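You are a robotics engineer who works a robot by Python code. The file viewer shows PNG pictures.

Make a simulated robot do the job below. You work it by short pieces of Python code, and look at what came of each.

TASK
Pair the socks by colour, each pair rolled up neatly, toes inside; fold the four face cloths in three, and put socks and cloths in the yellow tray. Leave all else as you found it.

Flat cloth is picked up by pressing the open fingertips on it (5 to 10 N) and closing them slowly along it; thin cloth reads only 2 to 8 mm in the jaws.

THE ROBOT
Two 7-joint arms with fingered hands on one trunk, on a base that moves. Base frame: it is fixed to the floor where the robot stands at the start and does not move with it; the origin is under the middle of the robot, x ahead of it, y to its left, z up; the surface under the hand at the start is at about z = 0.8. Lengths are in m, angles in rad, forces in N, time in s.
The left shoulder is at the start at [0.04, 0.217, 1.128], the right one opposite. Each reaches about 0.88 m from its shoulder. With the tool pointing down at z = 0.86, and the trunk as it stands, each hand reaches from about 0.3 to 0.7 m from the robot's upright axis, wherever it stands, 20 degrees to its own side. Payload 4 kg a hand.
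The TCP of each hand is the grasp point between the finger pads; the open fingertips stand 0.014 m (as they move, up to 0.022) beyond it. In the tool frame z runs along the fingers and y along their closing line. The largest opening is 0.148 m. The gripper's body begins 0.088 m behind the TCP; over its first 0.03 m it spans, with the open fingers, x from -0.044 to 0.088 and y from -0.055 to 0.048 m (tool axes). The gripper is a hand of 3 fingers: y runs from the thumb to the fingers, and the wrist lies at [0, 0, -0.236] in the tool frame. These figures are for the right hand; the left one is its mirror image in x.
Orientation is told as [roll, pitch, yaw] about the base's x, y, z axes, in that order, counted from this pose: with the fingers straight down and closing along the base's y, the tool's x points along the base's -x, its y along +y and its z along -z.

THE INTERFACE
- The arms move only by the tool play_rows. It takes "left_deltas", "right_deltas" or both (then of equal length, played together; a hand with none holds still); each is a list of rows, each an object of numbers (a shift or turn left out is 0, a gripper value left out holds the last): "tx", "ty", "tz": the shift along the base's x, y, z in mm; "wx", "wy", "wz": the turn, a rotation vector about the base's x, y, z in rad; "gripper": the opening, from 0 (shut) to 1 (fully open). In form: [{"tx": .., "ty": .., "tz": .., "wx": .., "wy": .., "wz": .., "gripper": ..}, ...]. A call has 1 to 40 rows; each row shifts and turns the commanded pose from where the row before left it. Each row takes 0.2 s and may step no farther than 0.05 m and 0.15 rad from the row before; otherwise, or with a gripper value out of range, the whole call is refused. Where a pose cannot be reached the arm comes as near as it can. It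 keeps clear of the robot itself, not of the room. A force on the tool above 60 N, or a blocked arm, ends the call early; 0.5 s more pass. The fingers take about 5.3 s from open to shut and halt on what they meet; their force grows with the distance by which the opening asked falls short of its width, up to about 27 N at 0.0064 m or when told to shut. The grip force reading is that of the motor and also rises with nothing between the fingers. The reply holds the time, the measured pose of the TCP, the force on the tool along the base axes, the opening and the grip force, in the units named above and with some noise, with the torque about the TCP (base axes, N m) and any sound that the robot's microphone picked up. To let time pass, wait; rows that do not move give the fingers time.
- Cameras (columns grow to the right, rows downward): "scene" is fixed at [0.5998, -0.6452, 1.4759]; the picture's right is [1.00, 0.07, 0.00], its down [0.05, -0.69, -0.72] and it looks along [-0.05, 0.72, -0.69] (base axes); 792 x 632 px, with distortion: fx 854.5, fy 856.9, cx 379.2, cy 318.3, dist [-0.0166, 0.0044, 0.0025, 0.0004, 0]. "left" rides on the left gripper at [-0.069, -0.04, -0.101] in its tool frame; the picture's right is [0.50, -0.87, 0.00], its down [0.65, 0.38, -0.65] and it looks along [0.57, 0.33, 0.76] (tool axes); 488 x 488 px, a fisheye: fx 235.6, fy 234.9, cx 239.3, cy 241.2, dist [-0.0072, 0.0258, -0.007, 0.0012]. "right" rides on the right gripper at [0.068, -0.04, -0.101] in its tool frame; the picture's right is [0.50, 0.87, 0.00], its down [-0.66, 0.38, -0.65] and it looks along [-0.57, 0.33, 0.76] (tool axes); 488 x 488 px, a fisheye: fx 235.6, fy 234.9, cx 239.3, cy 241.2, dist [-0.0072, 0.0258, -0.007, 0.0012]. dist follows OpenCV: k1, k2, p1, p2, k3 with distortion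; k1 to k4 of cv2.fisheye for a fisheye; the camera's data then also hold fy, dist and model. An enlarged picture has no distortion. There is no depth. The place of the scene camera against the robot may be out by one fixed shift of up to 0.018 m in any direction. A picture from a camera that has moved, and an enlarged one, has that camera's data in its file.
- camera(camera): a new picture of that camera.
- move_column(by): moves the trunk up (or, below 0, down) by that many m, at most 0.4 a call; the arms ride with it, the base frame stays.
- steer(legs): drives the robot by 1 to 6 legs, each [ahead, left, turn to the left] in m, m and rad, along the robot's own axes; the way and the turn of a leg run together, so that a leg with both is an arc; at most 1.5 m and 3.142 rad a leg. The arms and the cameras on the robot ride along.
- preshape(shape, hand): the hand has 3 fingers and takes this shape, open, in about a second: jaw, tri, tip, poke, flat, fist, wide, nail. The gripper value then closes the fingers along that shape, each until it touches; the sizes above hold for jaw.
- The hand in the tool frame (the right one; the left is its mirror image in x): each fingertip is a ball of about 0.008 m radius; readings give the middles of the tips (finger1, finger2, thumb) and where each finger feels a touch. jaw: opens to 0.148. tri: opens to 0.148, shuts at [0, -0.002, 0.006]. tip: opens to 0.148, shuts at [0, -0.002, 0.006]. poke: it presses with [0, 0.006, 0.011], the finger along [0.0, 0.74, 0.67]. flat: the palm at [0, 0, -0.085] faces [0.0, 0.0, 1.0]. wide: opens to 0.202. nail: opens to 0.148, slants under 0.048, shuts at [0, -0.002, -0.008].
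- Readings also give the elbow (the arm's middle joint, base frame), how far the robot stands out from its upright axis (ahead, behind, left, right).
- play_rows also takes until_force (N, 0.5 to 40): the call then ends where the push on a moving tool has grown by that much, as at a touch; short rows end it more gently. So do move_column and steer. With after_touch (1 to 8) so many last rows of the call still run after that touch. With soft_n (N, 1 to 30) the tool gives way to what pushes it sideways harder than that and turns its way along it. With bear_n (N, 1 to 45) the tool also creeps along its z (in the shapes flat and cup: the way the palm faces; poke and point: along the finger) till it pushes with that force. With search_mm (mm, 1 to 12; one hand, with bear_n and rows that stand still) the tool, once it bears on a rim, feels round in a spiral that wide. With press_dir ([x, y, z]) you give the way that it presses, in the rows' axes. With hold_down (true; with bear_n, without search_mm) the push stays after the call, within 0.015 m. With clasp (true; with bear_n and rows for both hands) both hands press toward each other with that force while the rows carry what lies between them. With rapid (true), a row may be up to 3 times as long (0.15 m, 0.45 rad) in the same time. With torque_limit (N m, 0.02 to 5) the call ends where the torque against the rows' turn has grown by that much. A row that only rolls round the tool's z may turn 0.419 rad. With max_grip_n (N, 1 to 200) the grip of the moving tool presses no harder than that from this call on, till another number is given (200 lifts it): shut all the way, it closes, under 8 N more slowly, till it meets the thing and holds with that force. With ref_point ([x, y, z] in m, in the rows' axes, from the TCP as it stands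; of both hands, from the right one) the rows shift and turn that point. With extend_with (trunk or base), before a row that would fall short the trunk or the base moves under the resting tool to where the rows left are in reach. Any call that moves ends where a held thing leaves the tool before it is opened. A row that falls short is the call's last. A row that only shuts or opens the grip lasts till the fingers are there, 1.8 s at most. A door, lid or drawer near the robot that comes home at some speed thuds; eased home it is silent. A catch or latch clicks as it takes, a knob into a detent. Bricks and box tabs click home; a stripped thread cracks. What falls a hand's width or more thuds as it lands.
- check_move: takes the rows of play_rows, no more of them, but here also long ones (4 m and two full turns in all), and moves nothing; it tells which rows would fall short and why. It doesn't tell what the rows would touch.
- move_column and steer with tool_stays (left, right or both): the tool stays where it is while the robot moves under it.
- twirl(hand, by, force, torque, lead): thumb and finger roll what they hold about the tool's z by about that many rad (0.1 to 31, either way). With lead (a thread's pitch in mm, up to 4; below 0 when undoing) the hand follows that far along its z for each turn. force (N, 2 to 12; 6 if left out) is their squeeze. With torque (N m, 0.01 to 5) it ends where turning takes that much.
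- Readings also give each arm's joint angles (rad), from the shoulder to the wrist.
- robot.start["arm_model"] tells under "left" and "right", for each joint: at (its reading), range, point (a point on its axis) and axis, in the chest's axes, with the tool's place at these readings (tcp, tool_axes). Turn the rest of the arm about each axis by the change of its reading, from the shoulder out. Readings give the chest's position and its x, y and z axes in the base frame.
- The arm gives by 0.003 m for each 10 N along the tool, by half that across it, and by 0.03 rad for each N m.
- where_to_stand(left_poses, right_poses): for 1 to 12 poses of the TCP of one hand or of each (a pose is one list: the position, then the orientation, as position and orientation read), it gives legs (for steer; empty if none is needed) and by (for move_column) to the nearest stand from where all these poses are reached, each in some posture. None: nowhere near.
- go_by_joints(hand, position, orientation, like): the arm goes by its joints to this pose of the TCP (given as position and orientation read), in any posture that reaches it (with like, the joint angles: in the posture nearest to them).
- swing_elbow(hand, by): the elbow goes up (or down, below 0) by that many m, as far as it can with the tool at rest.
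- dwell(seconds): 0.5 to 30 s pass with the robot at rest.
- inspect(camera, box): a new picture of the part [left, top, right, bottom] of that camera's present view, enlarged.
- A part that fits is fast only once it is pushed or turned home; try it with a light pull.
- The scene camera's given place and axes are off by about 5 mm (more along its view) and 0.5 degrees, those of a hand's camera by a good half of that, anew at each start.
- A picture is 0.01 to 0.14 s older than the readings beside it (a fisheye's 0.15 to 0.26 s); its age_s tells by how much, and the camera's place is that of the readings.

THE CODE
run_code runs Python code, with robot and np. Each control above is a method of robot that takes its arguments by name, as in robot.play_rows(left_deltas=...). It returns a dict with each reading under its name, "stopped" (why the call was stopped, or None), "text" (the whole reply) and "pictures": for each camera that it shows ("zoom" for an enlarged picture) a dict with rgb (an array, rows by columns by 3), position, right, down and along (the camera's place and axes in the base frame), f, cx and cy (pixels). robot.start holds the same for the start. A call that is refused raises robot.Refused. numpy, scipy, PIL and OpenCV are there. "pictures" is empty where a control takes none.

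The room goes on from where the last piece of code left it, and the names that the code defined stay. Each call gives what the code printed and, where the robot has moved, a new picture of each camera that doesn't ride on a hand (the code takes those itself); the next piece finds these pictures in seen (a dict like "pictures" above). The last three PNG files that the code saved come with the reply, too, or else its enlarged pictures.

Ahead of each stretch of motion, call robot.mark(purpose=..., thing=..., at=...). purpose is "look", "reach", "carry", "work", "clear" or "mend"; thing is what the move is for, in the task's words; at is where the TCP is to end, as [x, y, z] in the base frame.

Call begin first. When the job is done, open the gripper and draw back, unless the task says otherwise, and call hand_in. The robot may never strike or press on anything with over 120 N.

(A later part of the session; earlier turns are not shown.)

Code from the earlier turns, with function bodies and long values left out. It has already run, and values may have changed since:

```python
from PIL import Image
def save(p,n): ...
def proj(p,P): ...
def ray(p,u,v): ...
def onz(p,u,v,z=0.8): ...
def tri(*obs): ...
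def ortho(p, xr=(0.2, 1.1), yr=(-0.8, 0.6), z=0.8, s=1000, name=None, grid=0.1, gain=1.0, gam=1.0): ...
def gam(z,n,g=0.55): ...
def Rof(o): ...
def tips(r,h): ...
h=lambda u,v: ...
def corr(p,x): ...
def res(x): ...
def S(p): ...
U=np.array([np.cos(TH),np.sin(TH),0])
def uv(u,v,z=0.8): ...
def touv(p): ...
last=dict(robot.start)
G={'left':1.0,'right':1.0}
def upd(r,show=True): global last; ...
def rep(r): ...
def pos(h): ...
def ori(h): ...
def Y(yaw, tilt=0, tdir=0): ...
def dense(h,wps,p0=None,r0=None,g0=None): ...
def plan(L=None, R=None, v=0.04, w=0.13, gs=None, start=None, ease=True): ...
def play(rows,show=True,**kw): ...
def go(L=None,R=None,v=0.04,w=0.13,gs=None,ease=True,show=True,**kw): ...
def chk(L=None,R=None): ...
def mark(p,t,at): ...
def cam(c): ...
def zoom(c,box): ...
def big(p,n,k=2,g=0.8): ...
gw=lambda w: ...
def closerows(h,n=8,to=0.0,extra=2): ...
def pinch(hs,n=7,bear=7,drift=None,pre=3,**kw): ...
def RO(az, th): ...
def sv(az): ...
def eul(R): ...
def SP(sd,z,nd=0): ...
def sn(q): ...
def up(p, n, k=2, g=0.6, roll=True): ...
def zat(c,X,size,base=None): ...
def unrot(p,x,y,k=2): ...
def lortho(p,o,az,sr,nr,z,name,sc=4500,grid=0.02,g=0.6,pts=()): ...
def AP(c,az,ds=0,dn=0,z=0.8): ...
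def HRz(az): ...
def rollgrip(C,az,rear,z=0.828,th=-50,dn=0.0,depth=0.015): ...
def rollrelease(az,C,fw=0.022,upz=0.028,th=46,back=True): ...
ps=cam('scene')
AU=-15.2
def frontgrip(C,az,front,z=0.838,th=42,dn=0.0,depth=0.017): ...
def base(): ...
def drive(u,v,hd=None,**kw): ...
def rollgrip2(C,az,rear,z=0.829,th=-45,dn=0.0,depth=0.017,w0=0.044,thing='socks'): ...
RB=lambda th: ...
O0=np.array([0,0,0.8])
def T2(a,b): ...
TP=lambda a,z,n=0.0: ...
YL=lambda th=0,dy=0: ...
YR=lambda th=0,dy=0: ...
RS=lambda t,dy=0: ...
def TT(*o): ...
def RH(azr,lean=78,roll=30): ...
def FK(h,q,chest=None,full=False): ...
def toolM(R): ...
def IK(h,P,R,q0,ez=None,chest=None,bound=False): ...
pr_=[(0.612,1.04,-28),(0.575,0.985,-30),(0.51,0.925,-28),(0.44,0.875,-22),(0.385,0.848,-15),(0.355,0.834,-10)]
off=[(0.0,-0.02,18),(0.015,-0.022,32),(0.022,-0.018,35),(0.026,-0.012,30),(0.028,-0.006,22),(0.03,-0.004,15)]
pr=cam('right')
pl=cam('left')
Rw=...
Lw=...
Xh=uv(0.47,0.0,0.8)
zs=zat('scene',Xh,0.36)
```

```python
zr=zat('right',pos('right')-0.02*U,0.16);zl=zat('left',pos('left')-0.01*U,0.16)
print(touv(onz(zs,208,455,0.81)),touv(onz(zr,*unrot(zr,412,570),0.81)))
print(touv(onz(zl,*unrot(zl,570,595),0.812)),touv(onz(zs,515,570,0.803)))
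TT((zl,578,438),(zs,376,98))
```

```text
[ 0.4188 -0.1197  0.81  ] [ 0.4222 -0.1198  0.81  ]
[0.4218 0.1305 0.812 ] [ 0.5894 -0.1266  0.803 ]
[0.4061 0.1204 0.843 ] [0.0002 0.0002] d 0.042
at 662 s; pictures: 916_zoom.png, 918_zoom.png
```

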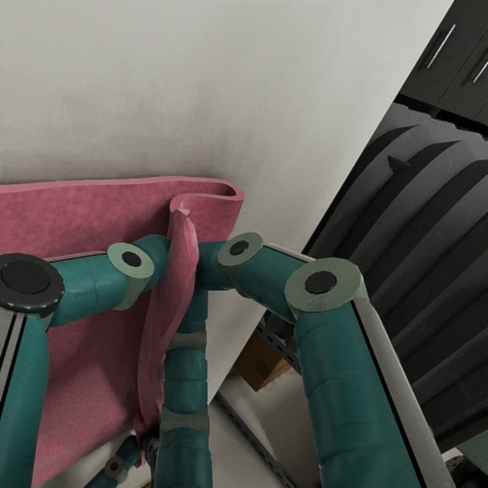

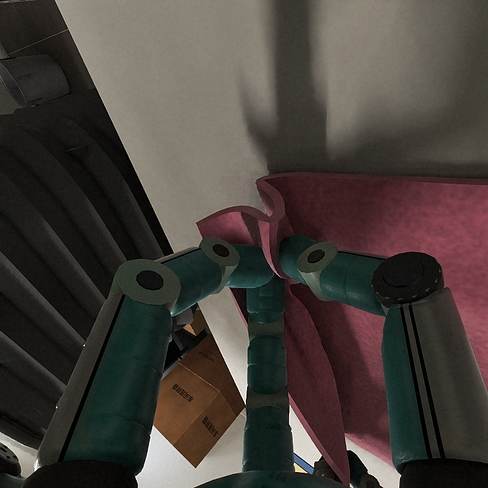

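```python
r=go(L=[(uv(0.435,0.101,0.836),None)],R=[(uv(0.458,-0.099,0.835),None)],v=0.006,show=False)
mark('clear','pink face cloth',uv(0.52,0.12,0.89))
go(L=[(uv(0.438,0.102,0.841),None,gw(0.026))],gs=0.05,ease=False,show=False)
r=go(L=[(uv(0.47,0.106,0.852),YL(36,-8)),(uv(0.515,0.115,0.885),YL(24,-4),gw(0.032))],v=0.014)
up(zat('left',uv(0.46,0.08,0.81),0.22),'c.png',g=0.8)
up(zat('right',uv(0.45,0.0,0.81),0.3),'b.png',g=0.8)
```

```text
t=667.8 stop=None
 l p=[0.5264, -0.0242, 0.8854] o=[0.38, -0.18, 1.73] F=[0.9, -1.4, -1.8] w=0.0315 gf=0.1
 r p=[0.4165, -0.2159, 0.8344] o=[0.66, 0.16, 1.1] F=[-0.7, 0.4, -1.1] w=0.0151 gf=27.1 | left joints allow a turn about the tool's z of: [3.491, -2.967]
at 668 s; pictures: scene, c.png, b.png
```

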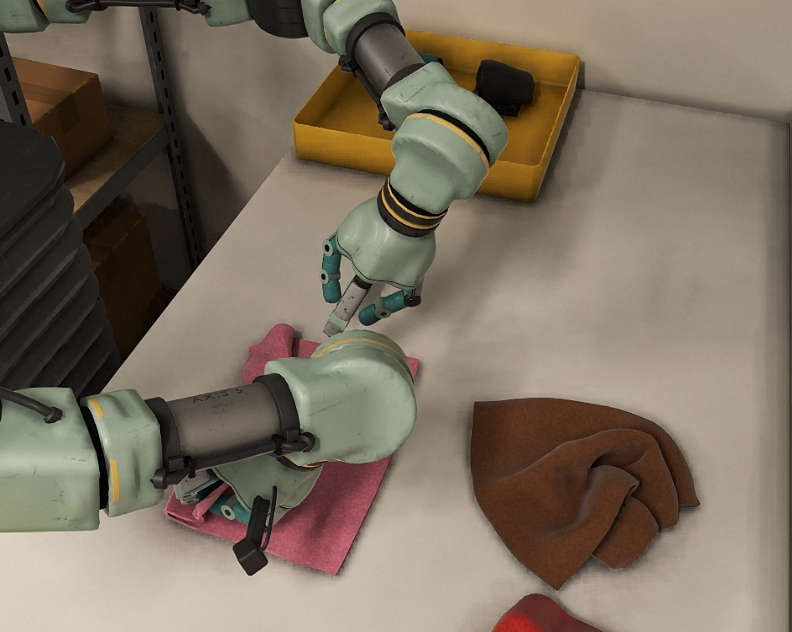

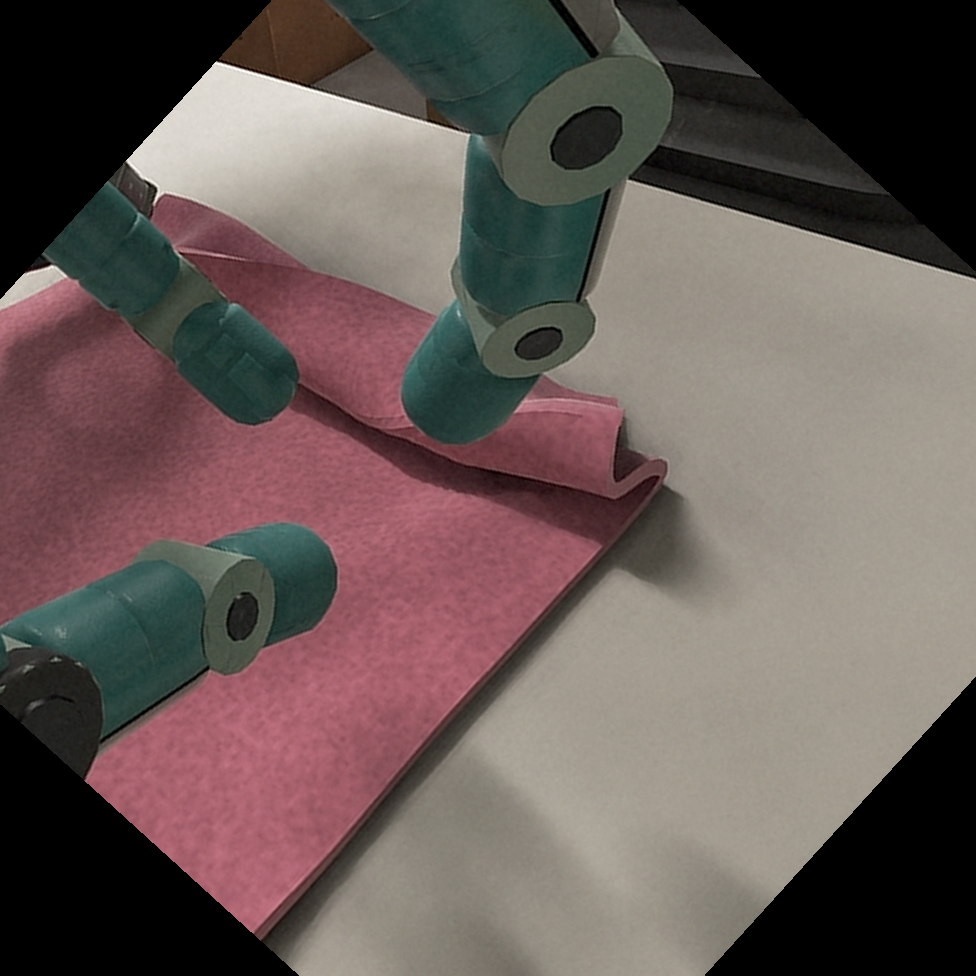

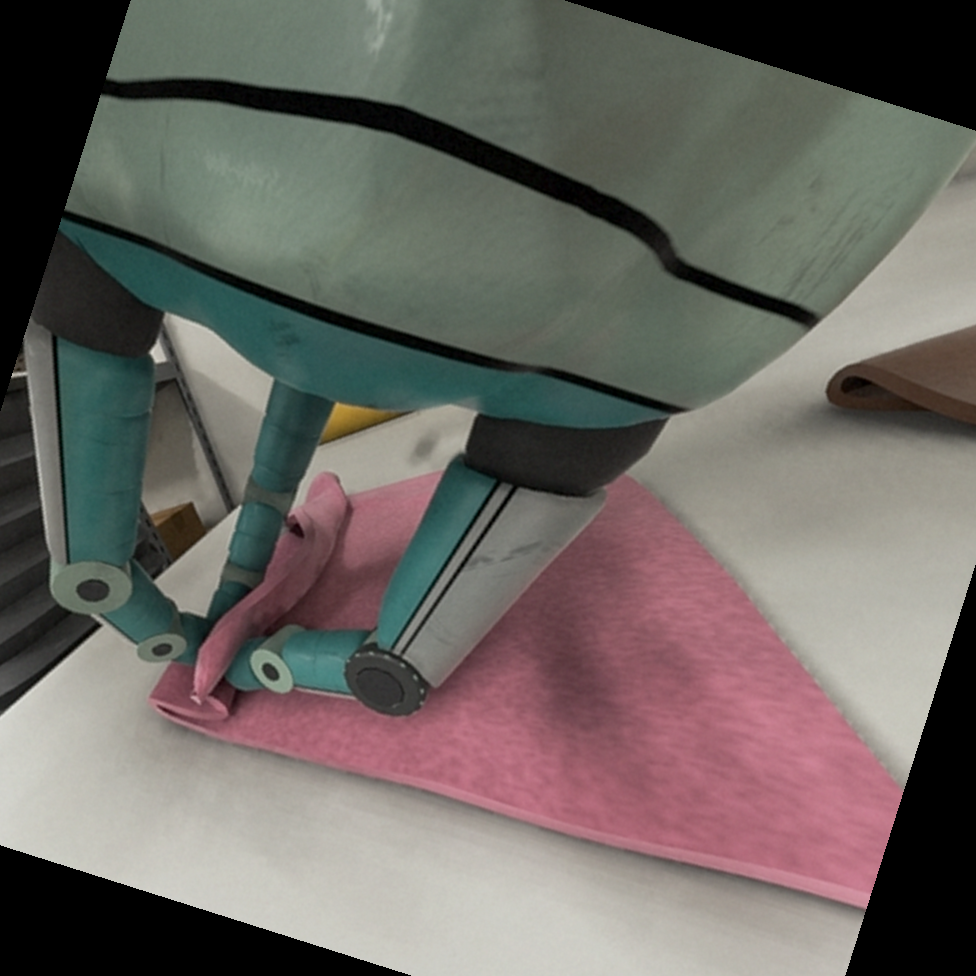

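```python
Xc=uv(0.425,0.10,0.825)
zl=zat('left',Xc,0.13);zs=zat('scene',Xc,0.14);zr=zat('right',Xc,0.14)
up(zl,'a.png',g=0.8);big(zs,'b.png',k=1,g=0.8);up(zr,'c.png',g=0.8)
```

```text
at 668 s; pictures: a.png, b.png, c.png
```

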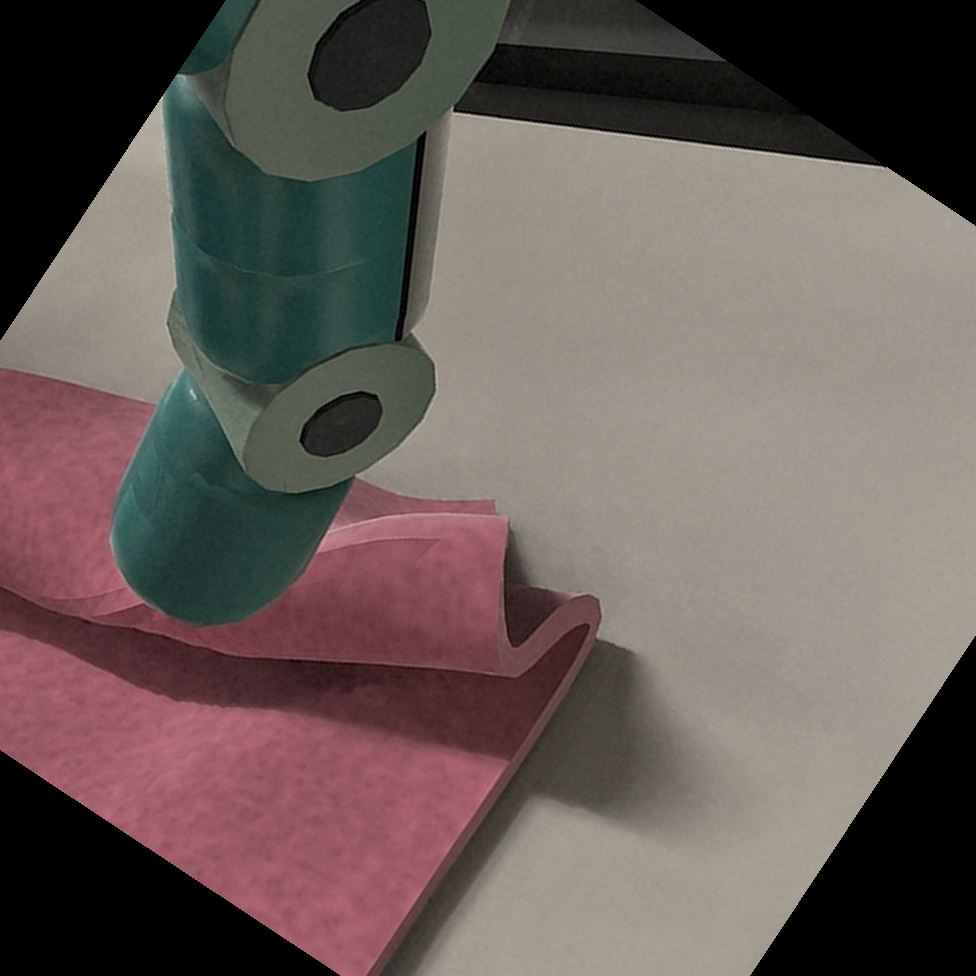

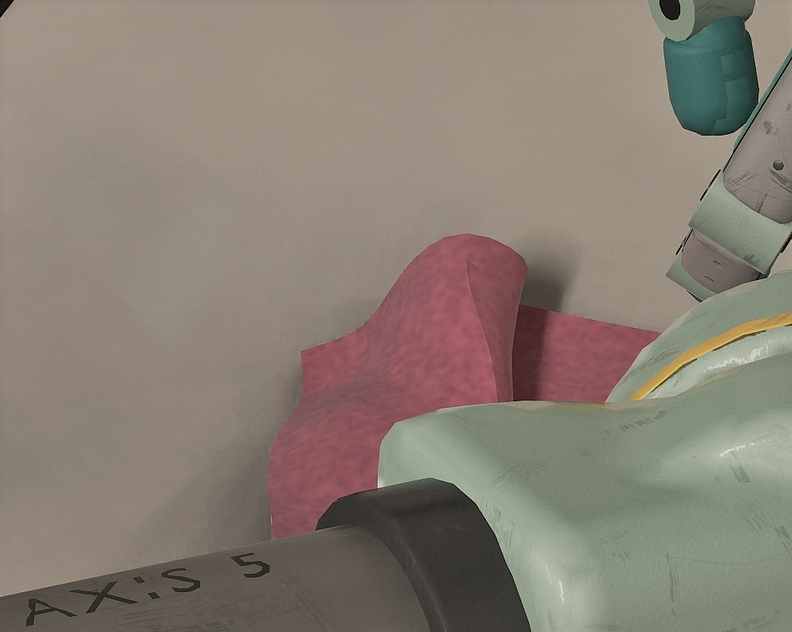

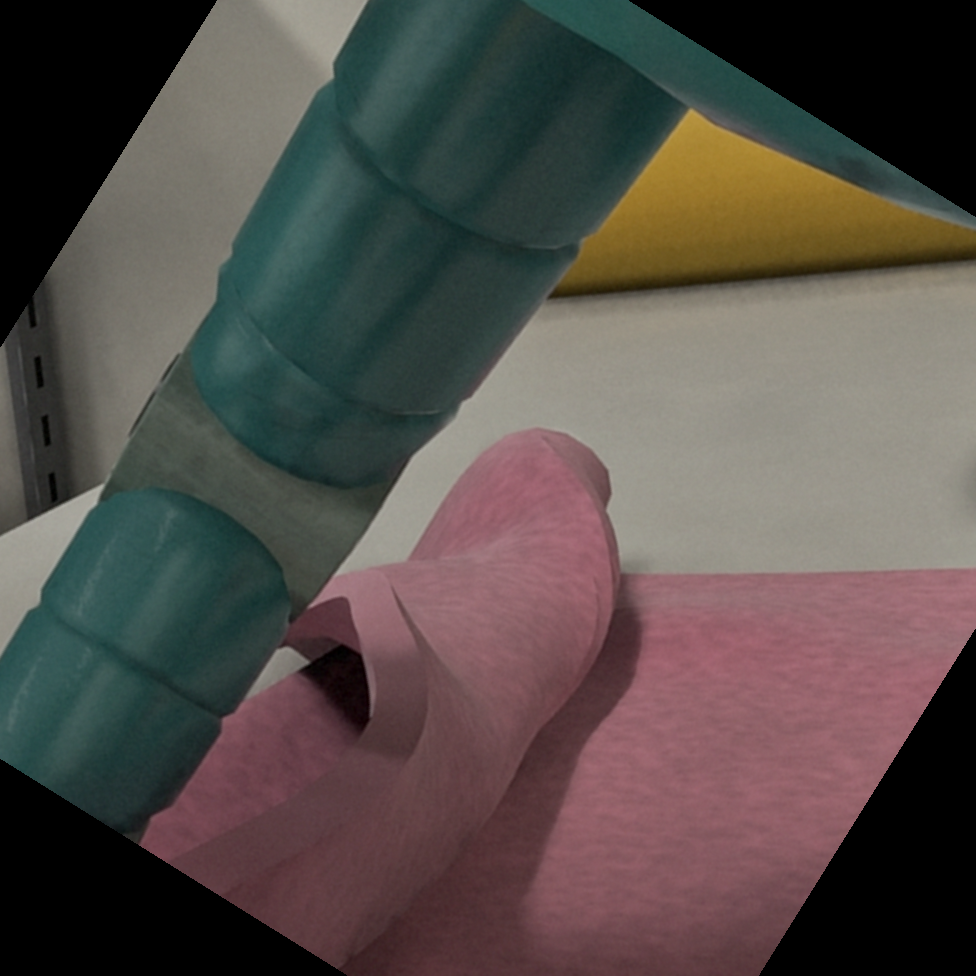

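```python
A_=TT((zs,302,352),(zl,495,501))
Rg=TT((zs,468,235),(zl,508,519),(zr,535,430))
Rg2=TT((zs,526,268),(zl,508,672))
Ed=TT((zs,270,470),(zr,345,598))
Ns=touv(onz(zl,*unrot(zl,600,610),0.813));print(Ns)
lortho(zs,O0,AU,(0.36,0.48),(0.04,0.18),0.81,'a.png',sc=6000,g=0.8,grid=0.01)
```

```text
[0.3974 0.1021 0.8042] [0.0006 0.0006] d 0.143
[0.4333 0.1221 0.8357] [0.0023 0.0033 0.0026] d 0.095
[0.4418 0.1289 0.8193] [0.0007 0.0007] d 0.099
[0.4271 0.0476 0.8298] [0.0069 0.0069] d 0.123
[0.4192 0.1311 0.813 ]
at 668 s; pictures: a.png
```

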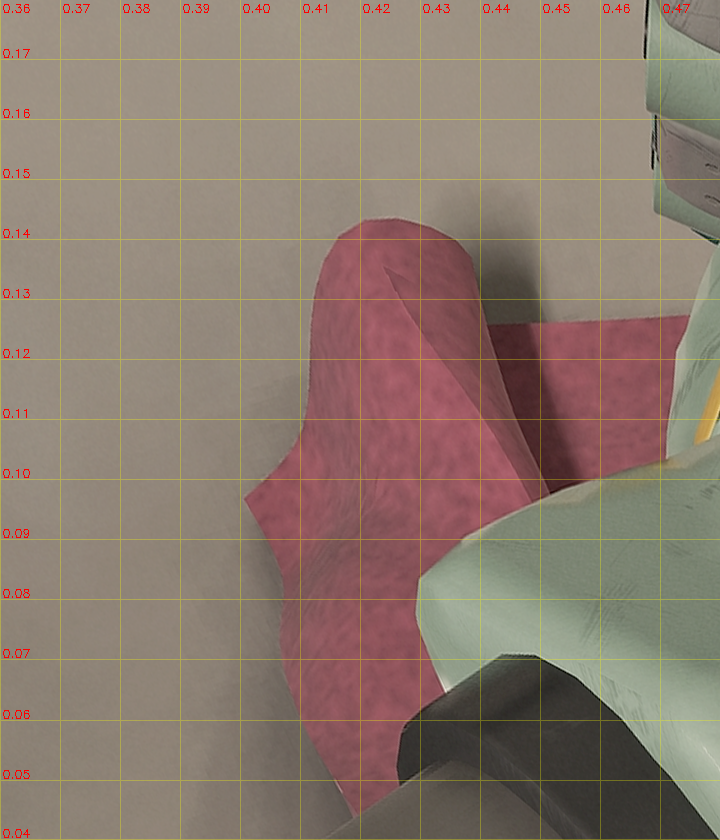

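```python
import inspect as _i
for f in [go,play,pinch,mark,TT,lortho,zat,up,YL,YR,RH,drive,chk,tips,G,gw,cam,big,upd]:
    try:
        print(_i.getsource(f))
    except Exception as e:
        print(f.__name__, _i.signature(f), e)
ps=cam('scene'); pl=cam('left'); pr=cam('right')
big(ps,'a.png',1.5) if False else None
print(touv(pos('left')),touv(pos('right')))
```

```text
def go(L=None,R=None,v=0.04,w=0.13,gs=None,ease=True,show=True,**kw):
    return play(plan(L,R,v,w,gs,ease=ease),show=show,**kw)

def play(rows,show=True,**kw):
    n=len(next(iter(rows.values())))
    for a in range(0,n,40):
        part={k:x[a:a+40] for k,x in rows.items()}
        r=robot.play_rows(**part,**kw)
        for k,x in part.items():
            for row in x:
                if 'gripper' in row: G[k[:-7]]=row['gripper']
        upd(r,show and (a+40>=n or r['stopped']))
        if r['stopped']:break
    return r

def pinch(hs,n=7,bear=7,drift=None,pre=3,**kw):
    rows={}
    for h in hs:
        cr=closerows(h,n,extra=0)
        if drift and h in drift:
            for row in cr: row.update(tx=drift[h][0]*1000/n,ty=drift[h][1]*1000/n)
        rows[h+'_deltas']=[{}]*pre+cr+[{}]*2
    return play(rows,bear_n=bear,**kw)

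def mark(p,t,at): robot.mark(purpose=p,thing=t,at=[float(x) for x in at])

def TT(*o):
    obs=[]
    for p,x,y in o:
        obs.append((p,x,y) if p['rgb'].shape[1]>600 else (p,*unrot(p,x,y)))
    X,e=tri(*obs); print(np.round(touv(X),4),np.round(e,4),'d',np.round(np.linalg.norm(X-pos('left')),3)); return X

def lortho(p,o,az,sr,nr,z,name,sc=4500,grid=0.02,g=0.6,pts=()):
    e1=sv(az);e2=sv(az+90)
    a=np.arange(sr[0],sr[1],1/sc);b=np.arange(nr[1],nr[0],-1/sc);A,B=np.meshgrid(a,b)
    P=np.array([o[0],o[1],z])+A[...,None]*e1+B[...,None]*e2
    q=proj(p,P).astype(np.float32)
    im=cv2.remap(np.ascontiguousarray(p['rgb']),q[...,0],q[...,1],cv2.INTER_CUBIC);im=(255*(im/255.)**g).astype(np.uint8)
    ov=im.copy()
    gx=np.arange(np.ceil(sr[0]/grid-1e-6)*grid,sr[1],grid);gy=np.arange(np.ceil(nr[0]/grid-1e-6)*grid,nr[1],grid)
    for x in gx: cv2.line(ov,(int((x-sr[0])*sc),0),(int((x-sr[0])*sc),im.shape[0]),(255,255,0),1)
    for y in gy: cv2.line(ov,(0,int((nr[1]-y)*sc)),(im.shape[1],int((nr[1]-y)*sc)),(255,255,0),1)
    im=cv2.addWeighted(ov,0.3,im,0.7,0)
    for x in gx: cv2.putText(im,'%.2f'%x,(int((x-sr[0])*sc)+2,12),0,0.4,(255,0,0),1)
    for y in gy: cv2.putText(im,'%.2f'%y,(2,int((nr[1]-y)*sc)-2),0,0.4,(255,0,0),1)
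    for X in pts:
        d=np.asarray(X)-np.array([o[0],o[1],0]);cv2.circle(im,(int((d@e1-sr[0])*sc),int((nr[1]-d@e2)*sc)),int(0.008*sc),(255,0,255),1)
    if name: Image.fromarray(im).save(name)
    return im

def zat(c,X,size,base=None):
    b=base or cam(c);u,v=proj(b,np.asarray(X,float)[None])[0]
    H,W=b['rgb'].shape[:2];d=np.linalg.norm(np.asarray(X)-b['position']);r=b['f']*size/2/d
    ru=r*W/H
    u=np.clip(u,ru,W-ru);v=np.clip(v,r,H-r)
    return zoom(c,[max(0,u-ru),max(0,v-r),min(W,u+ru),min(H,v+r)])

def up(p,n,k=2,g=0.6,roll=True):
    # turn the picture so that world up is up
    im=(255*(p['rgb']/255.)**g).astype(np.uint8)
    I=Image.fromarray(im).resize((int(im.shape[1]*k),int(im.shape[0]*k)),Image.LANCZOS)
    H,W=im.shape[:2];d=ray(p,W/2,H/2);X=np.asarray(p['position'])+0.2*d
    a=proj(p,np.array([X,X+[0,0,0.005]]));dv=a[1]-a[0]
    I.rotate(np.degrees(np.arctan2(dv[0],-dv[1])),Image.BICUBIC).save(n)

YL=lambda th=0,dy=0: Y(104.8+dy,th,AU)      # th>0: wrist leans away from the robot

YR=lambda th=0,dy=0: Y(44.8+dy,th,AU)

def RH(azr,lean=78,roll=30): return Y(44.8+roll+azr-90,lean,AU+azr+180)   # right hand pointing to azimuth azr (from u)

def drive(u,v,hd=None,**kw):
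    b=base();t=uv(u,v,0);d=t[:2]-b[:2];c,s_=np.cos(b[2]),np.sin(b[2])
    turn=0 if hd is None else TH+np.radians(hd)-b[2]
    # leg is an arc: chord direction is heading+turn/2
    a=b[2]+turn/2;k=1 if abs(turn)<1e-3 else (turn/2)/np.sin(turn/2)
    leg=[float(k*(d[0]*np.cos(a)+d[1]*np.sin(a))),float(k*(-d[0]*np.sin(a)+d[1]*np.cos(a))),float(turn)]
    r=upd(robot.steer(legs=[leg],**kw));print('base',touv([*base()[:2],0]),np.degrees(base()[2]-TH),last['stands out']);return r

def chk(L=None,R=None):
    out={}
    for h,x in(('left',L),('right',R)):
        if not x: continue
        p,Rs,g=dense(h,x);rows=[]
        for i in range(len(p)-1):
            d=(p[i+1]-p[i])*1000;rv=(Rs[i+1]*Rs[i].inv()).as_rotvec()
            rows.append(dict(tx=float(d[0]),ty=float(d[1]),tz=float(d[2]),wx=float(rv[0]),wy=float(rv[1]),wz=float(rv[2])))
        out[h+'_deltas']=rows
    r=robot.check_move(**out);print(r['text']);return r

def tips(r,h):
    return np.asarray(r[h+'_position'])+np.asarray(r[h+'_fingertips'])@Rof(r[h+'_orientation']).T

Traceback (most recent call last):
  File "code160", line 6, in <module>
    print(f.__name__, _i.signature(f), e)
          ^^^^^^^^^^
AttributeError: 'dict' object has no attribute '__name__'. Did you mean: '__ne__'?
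at 668 s; pictures: none, as the robot has not moved
```

```python
print(G)
ps=cam('scene'); pl=cam('left'); pr=cam('right')
Image.fromarray(ps['rgb']).resize((1188,948),Image.LANCZOS).save('a.png')
z=zat('scene',uv(0.48,0.02,0.82),0.34); Image.fromarray(z['rgb']).save('b.png')
up(pl,'c.png')
print(touv(pos('left')),touv(pos('right')))
```

```text
{'left': 0.21621621621621623, 'right': 0.0}
[0.5143 0.1147 0.8854] [ 0.4585 -0.0991  0.8344]
at 668 s; pictures: a.png, b.png, c.png
```

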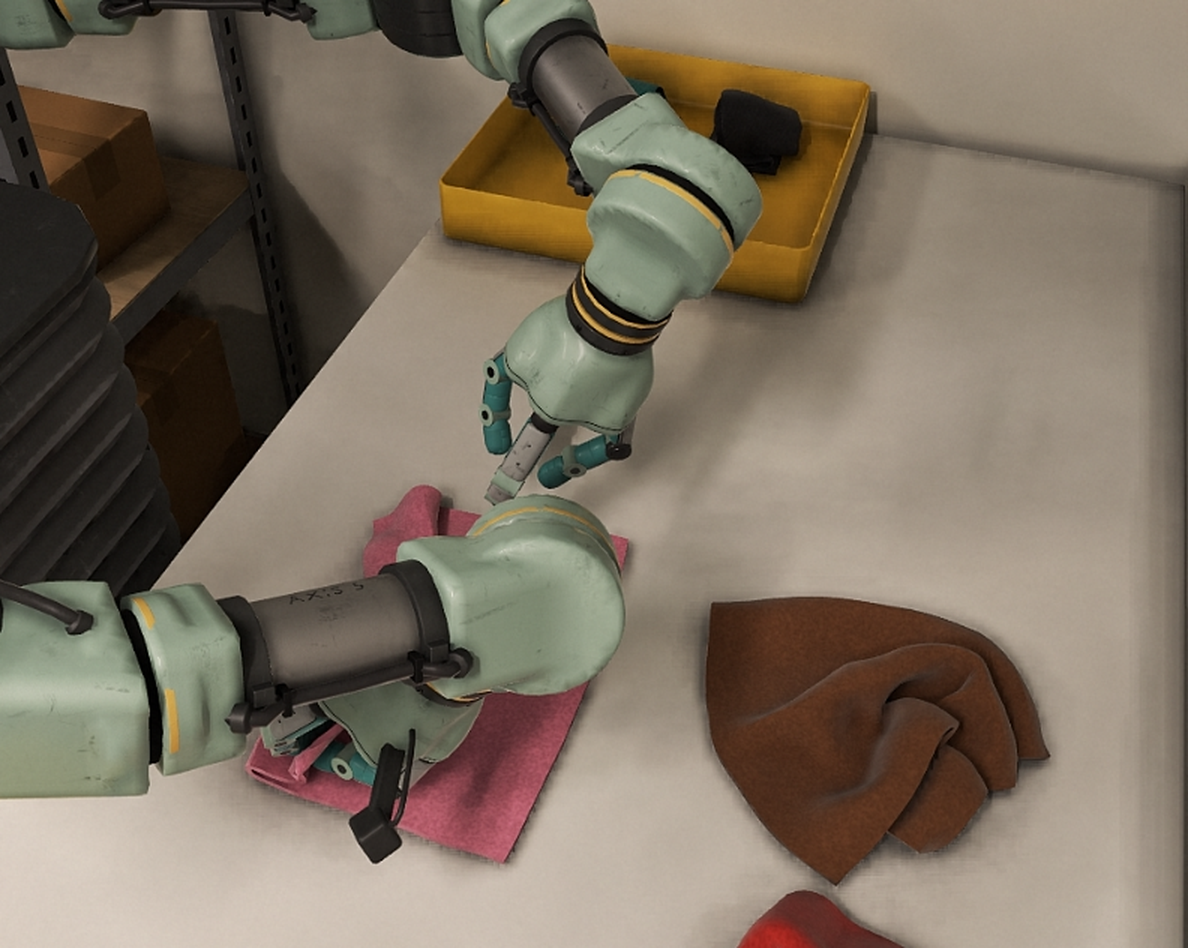

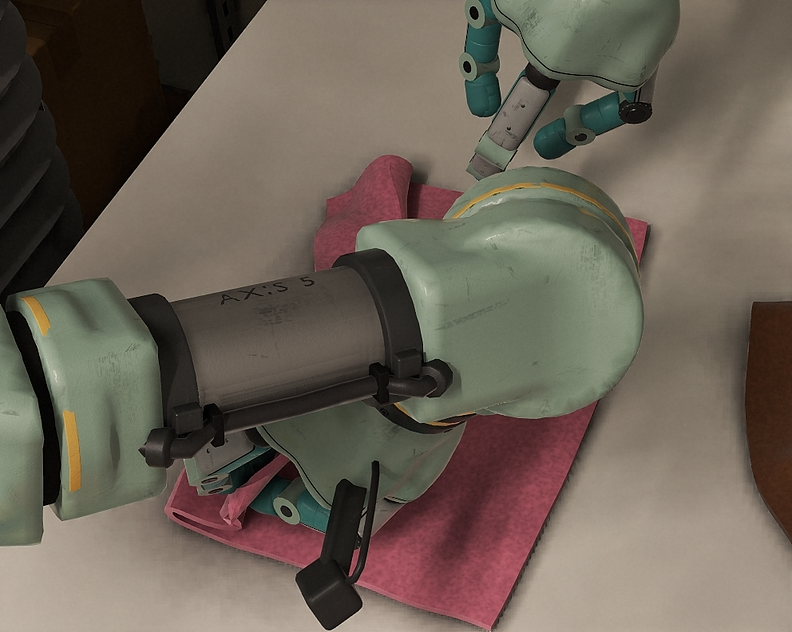

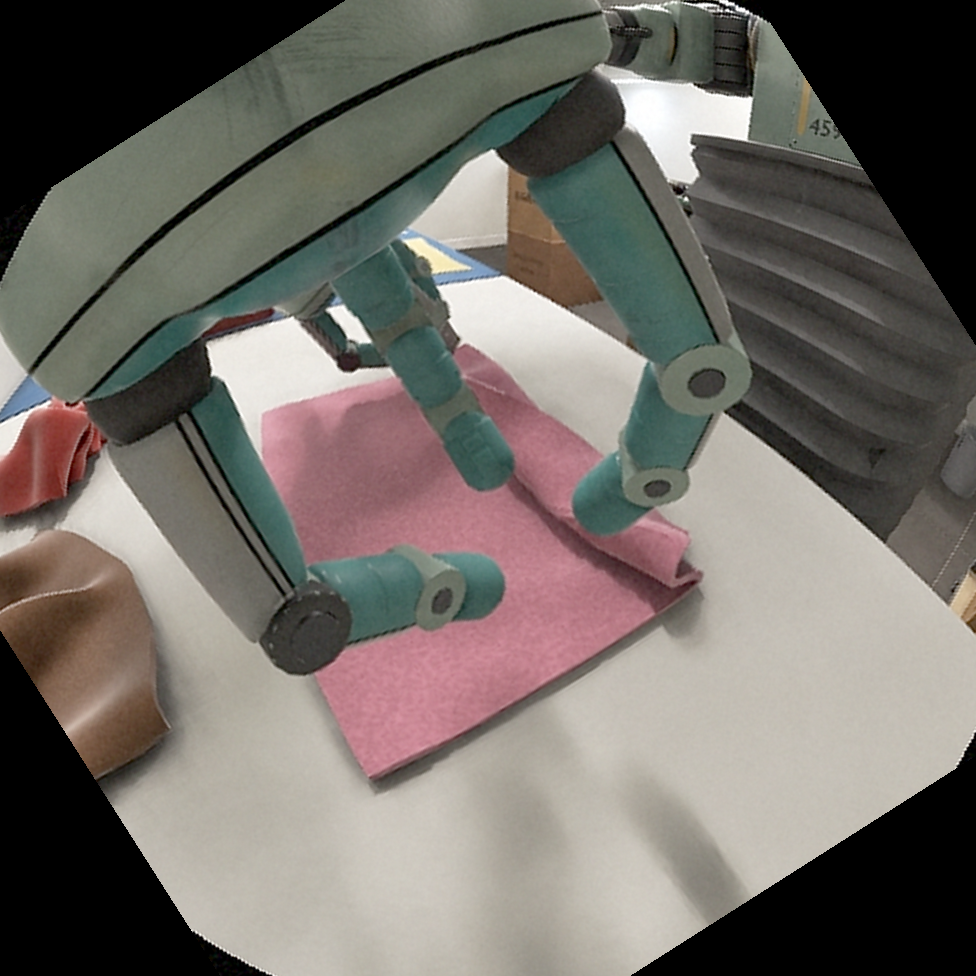

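```python
X=uv(0.42,0.10,0.82)
zs=zat('scene',X,0.13,ps); zl=zat('left',X,0.16,pl); zr=zat('right',X,0.2,pr)
big(zs,'a.png',1.3,0.7); up(zl,'b.png'); up(zr,'c.png')
print([touv(t).round(3) for t in tips(last,'right')]); print([touv(t).round(3) for t in tips(last,'left')])
```

```text
[array([ 0.454, -0.103,  0.838]), array([ 0.455, -0.095,  0.835]), array([ 0.465, -0.103,  0.826])]
[array([0.494, 0.128, 0.888]), array([0.511, 0.091, 0.88 ]), array([0.531, 0.125, 0.872])]
at 668 s; pictures: a.png, b.png, c.png
```

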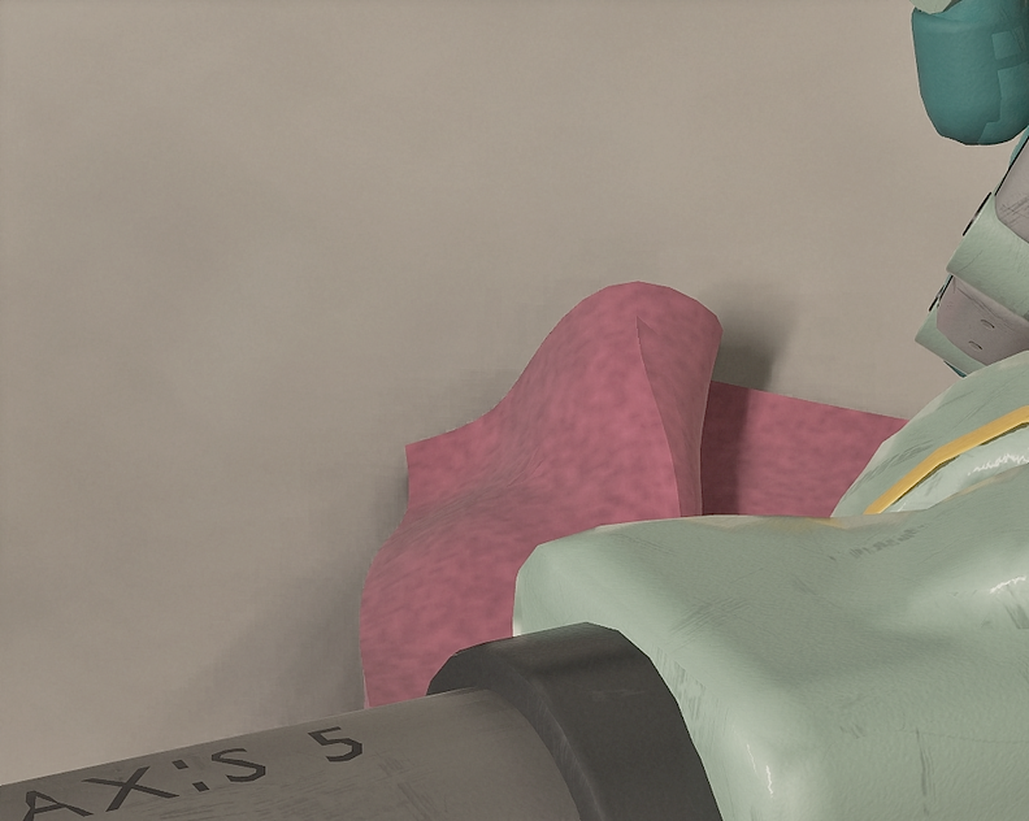

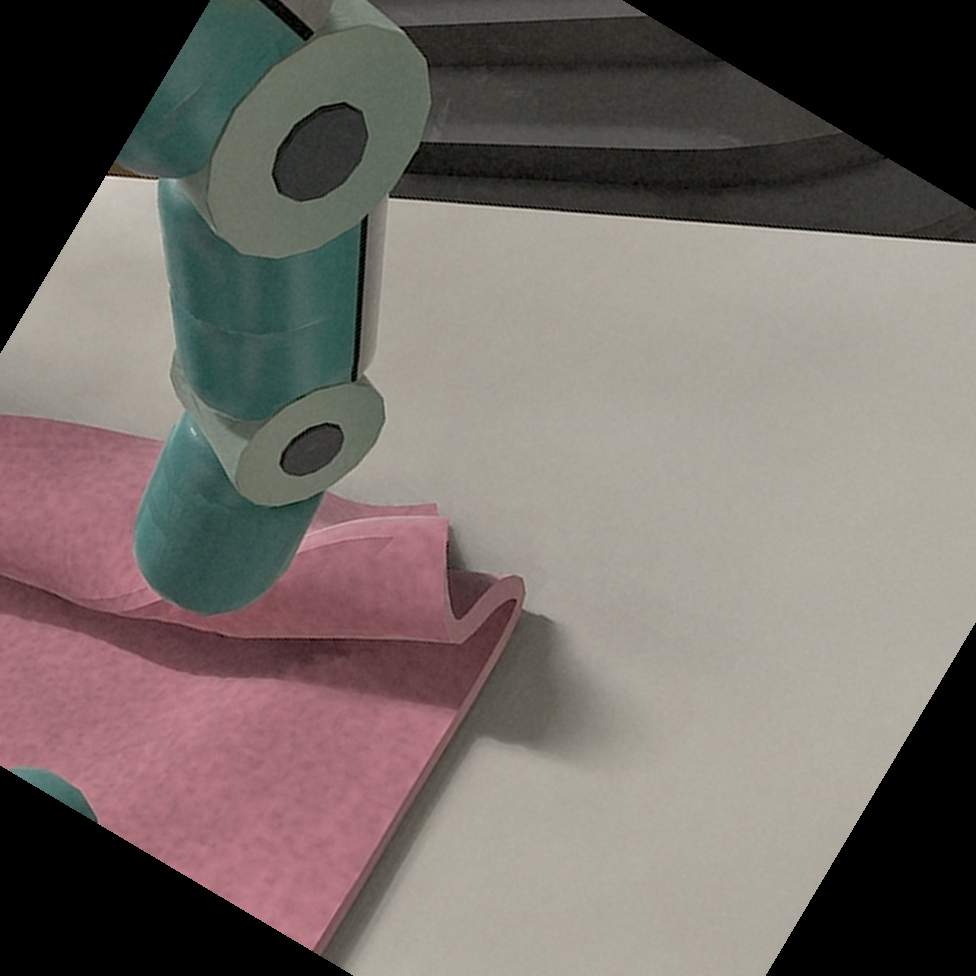

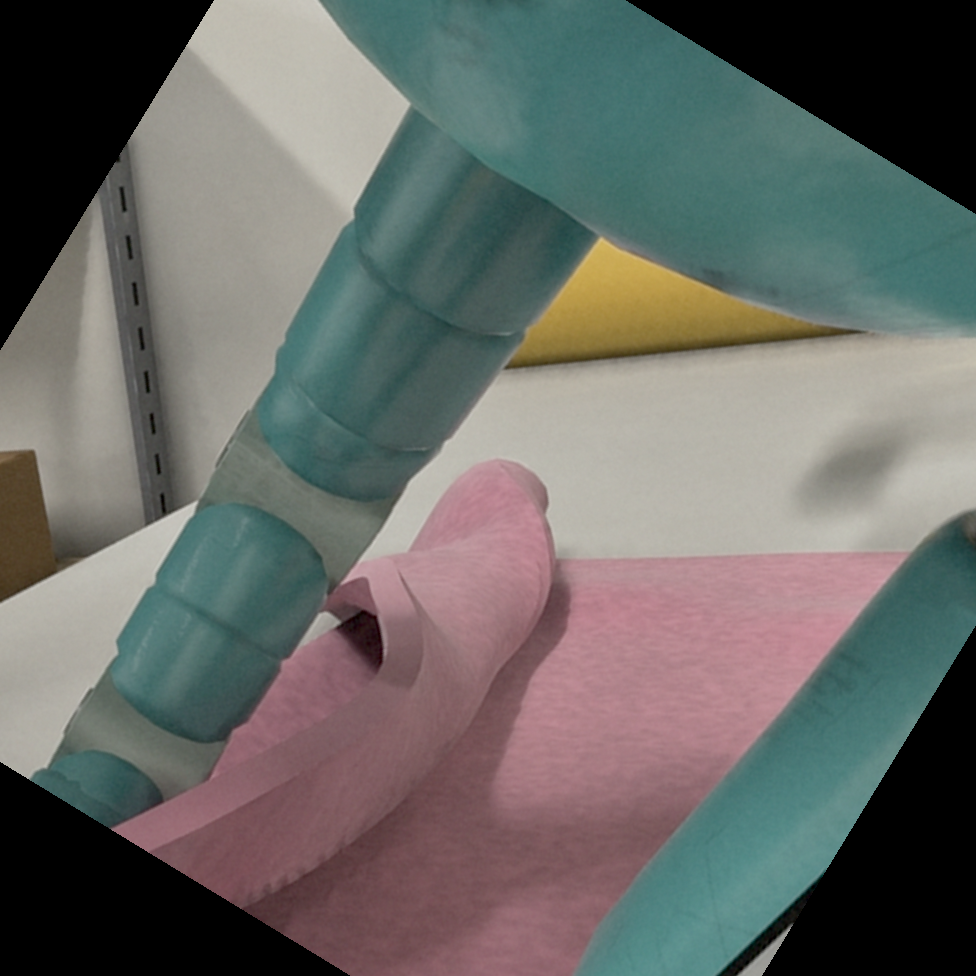

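```python
P=uv(0.412,0.088,0.872)
mark('mend','pink face cloth',P)
go(L=[(P,YL(-14,0),gw(0.03))],v=0.03)
ps=cam('scene'); pl=cam('left'); pr=cam('right')
X=uv(0.41,0.09,0.81)
zl=zat('left',X,0.15,pl)
up(pl,'a.png'); up(zl,'b.png')
lortho(pl,O0,AU,(0.34,0.52),(-0.02,0.16),0.806,'c.png',sc=4500,grid=0.01)
print([touv(t).round(3) for t in tips(last,'left')])
```

```text
t=669.5 stop=None
 l p=[0.4197, -0.023, 0.8718] o=[-0.21, 0.12, 1.81] F=[0.5, 0.9, 0.2] w=0.0314 gf=0.0
 r p=[0.4164, -0.2158, 0.8344] o=[0.66, 0.16, 1.1] F=[-0.9, 0.7, -1.0] w=0.0151 gf=27.0 | left joints allow a turn about the tool's z of: [5.411, -1.745]
[array([0.393, 0.099, 0.861]), array([0.413, 0.064, 0.866]), array([0.432, 0.1  , 0.871])]
at 670 s; pictures: scene, a.png, b.png, c.png
```

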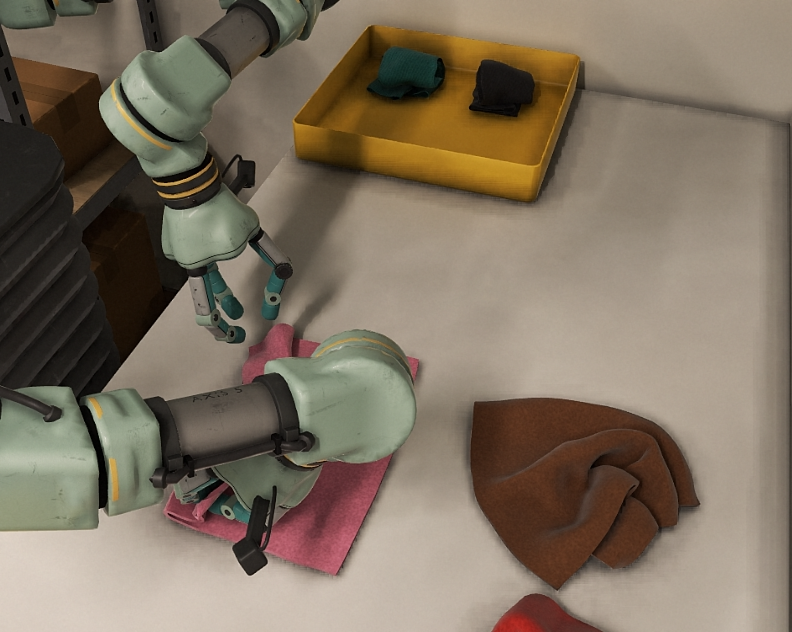

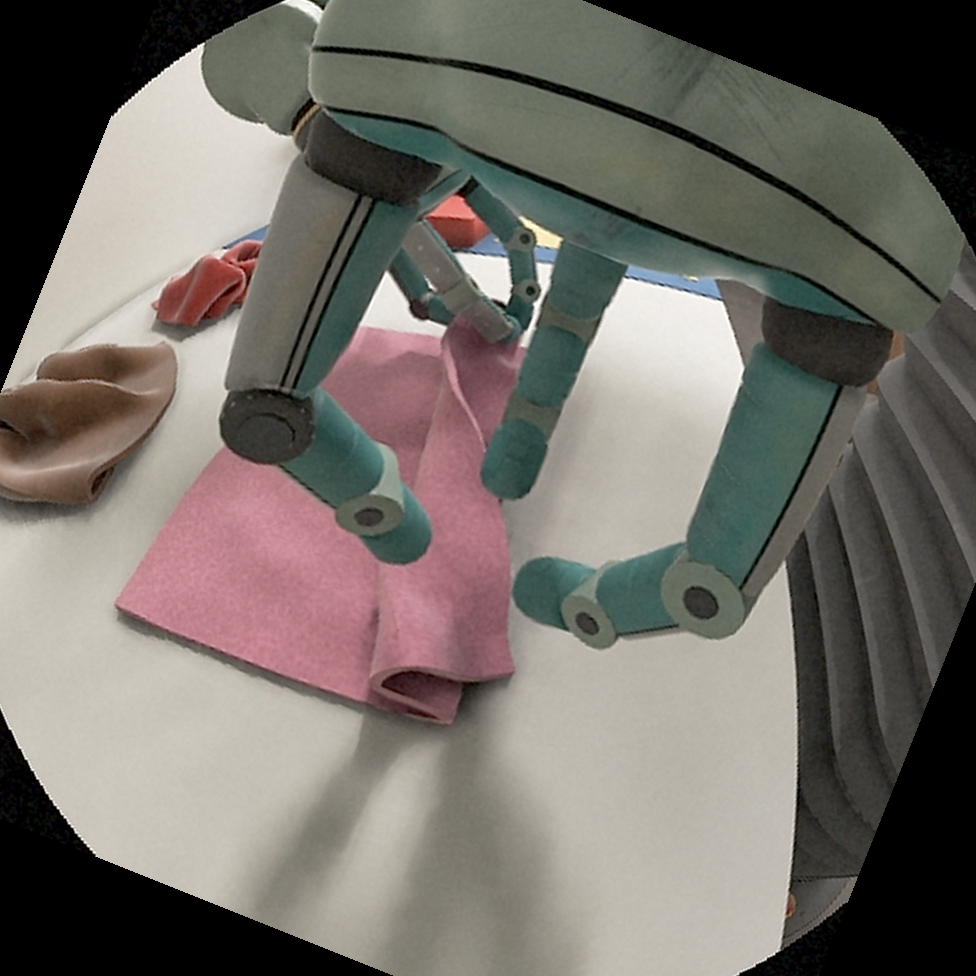

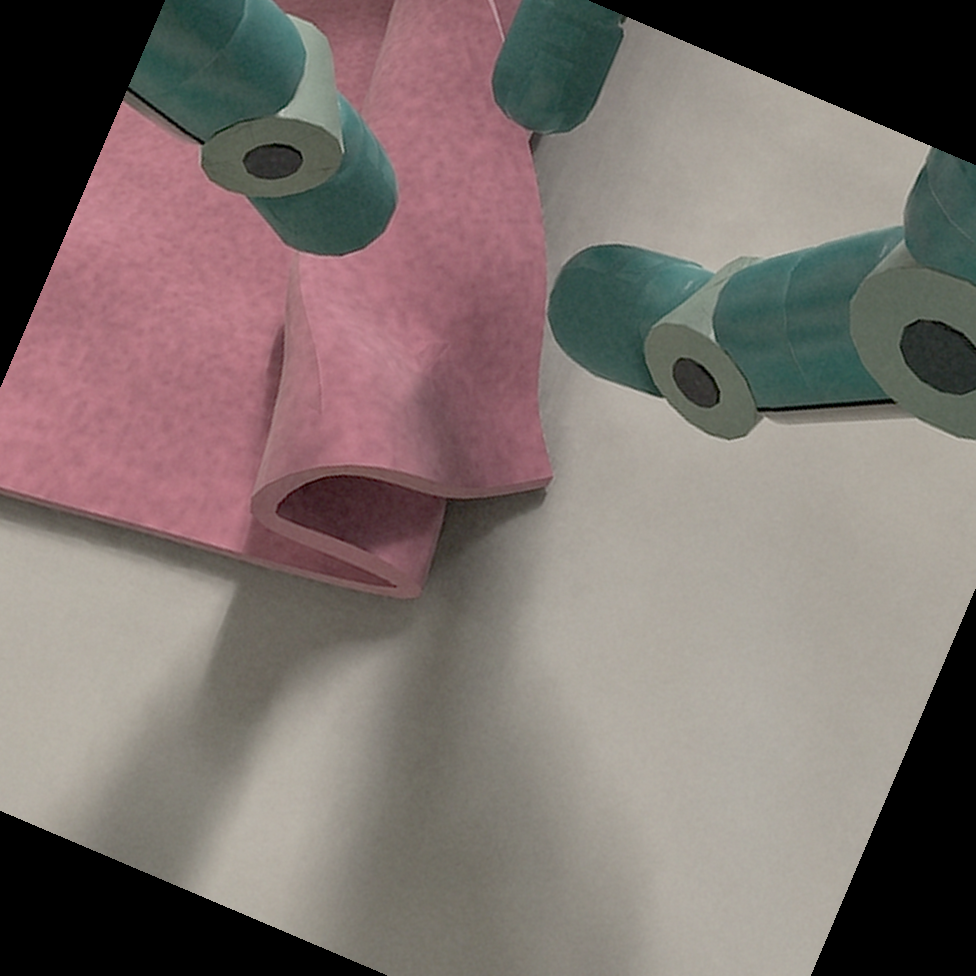

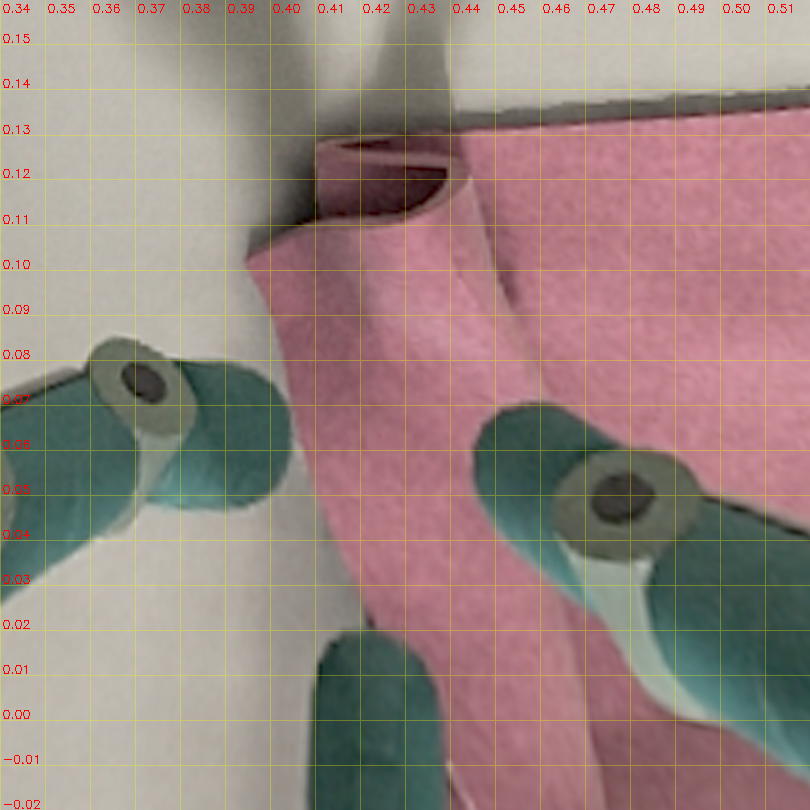

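```python
A=TT((zl,551,477),(zs,407/1.3,446/1.3))
TT((zl,415,597),(zl,415,597)) if False else None
# near edge points: rays from left cam against scene silhouette
def onedge(pa,xy,pb,poly,zr=(0.80,0.86)):
    x,y=unrot(pa,*xy) if pa['rgb'].shape[1]<600 else xy
    best=None
    P=np.array(poly,float)
    for z in np.arange(zr[0],zr[1],0.0005):
        X=onz(pa,x,y,z);X=np.r_[X[:2],z];q=proj(pb,X[None])[0]
        d=min(np.linalg.norm(q-(a+np.clip((q-a)@(b-a)/((b-a)@(b-a)),0,1)*(b-a))) for a,b in zip(P[:-1],P[1:]))
        if best is None or d<best[0]: best=(d,X)
    print(touv(best[1]).round(4),round(best[0],1));return best[1]
poly=np.array([(407,446),(408,500),(400,528),(372,560),(360,610),(362,680),(368,705)])/1.3
for xy in [(540,410),(545,300),(543,220),(530,140)]: onedge(zl,xy,zs,poly)
```

```text
[0.3963 0.1014 0.8041] [0.0016 0.0016] d 0.071
[0.4009 0.0867 0.8   ] 5.4
[0.4062 0.0652 0.8055] 4.9
[0.4103 0.0545 0.8185] 17.4
[0.4166 0.0445 0.831 ] 18.5
at 670 s; pictures: none, as the robot has not moved
```

```python
T=tips(last,'left');Pt=pos('left');Rm=Rof(last['left_orientation']);zt=Rm[:,2]
print(np.array(last['left_fingertips']))
def inplane(p,xy,tip,off):
    r=tip-Pt;r-= (r@zt)*zt;r/=np.linalg.norm(r);n=np.cross(zt,r)
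    if (p['position']-Pt)@n<0:n=-n
    d=ray(p,*unrot(p,*xy));t=((Pt+off*n-p['position'])@n)/(d@n);X=p['position']+t*d
    return np.round([(X-Pt)@r,(X-Pt)@zt],4)
for xy in [(590,620),(701,602)]: print('f1',inplane(pl,xy,T[0],0.009))
print('f1 tip',inplane(pl,(545,590),T[0],0))
for xy in [(368,516),(263,428)]: print('th',inplane(pl,xy,T[2],0.009))
print('th tip',inplane(pl,(402,535),T[2],0))
```

```text
[[-0.02    0.0116  0.0061]
 [ 0.0203  0.0114  0.0061]
 [-0.0004 -0.0232  0.0058]]
f1 [ 0.0399 -0.0174]
f1 [ 0.0515 -0.0447]
f1 tip [0.026  0.0009]
th [ 0.0318 -0.0176]
th [ 0.0512 -0.045 ]
th tip [0.0211 0.0052]
at 670 s; pictures: none, as the robot has not moved
```

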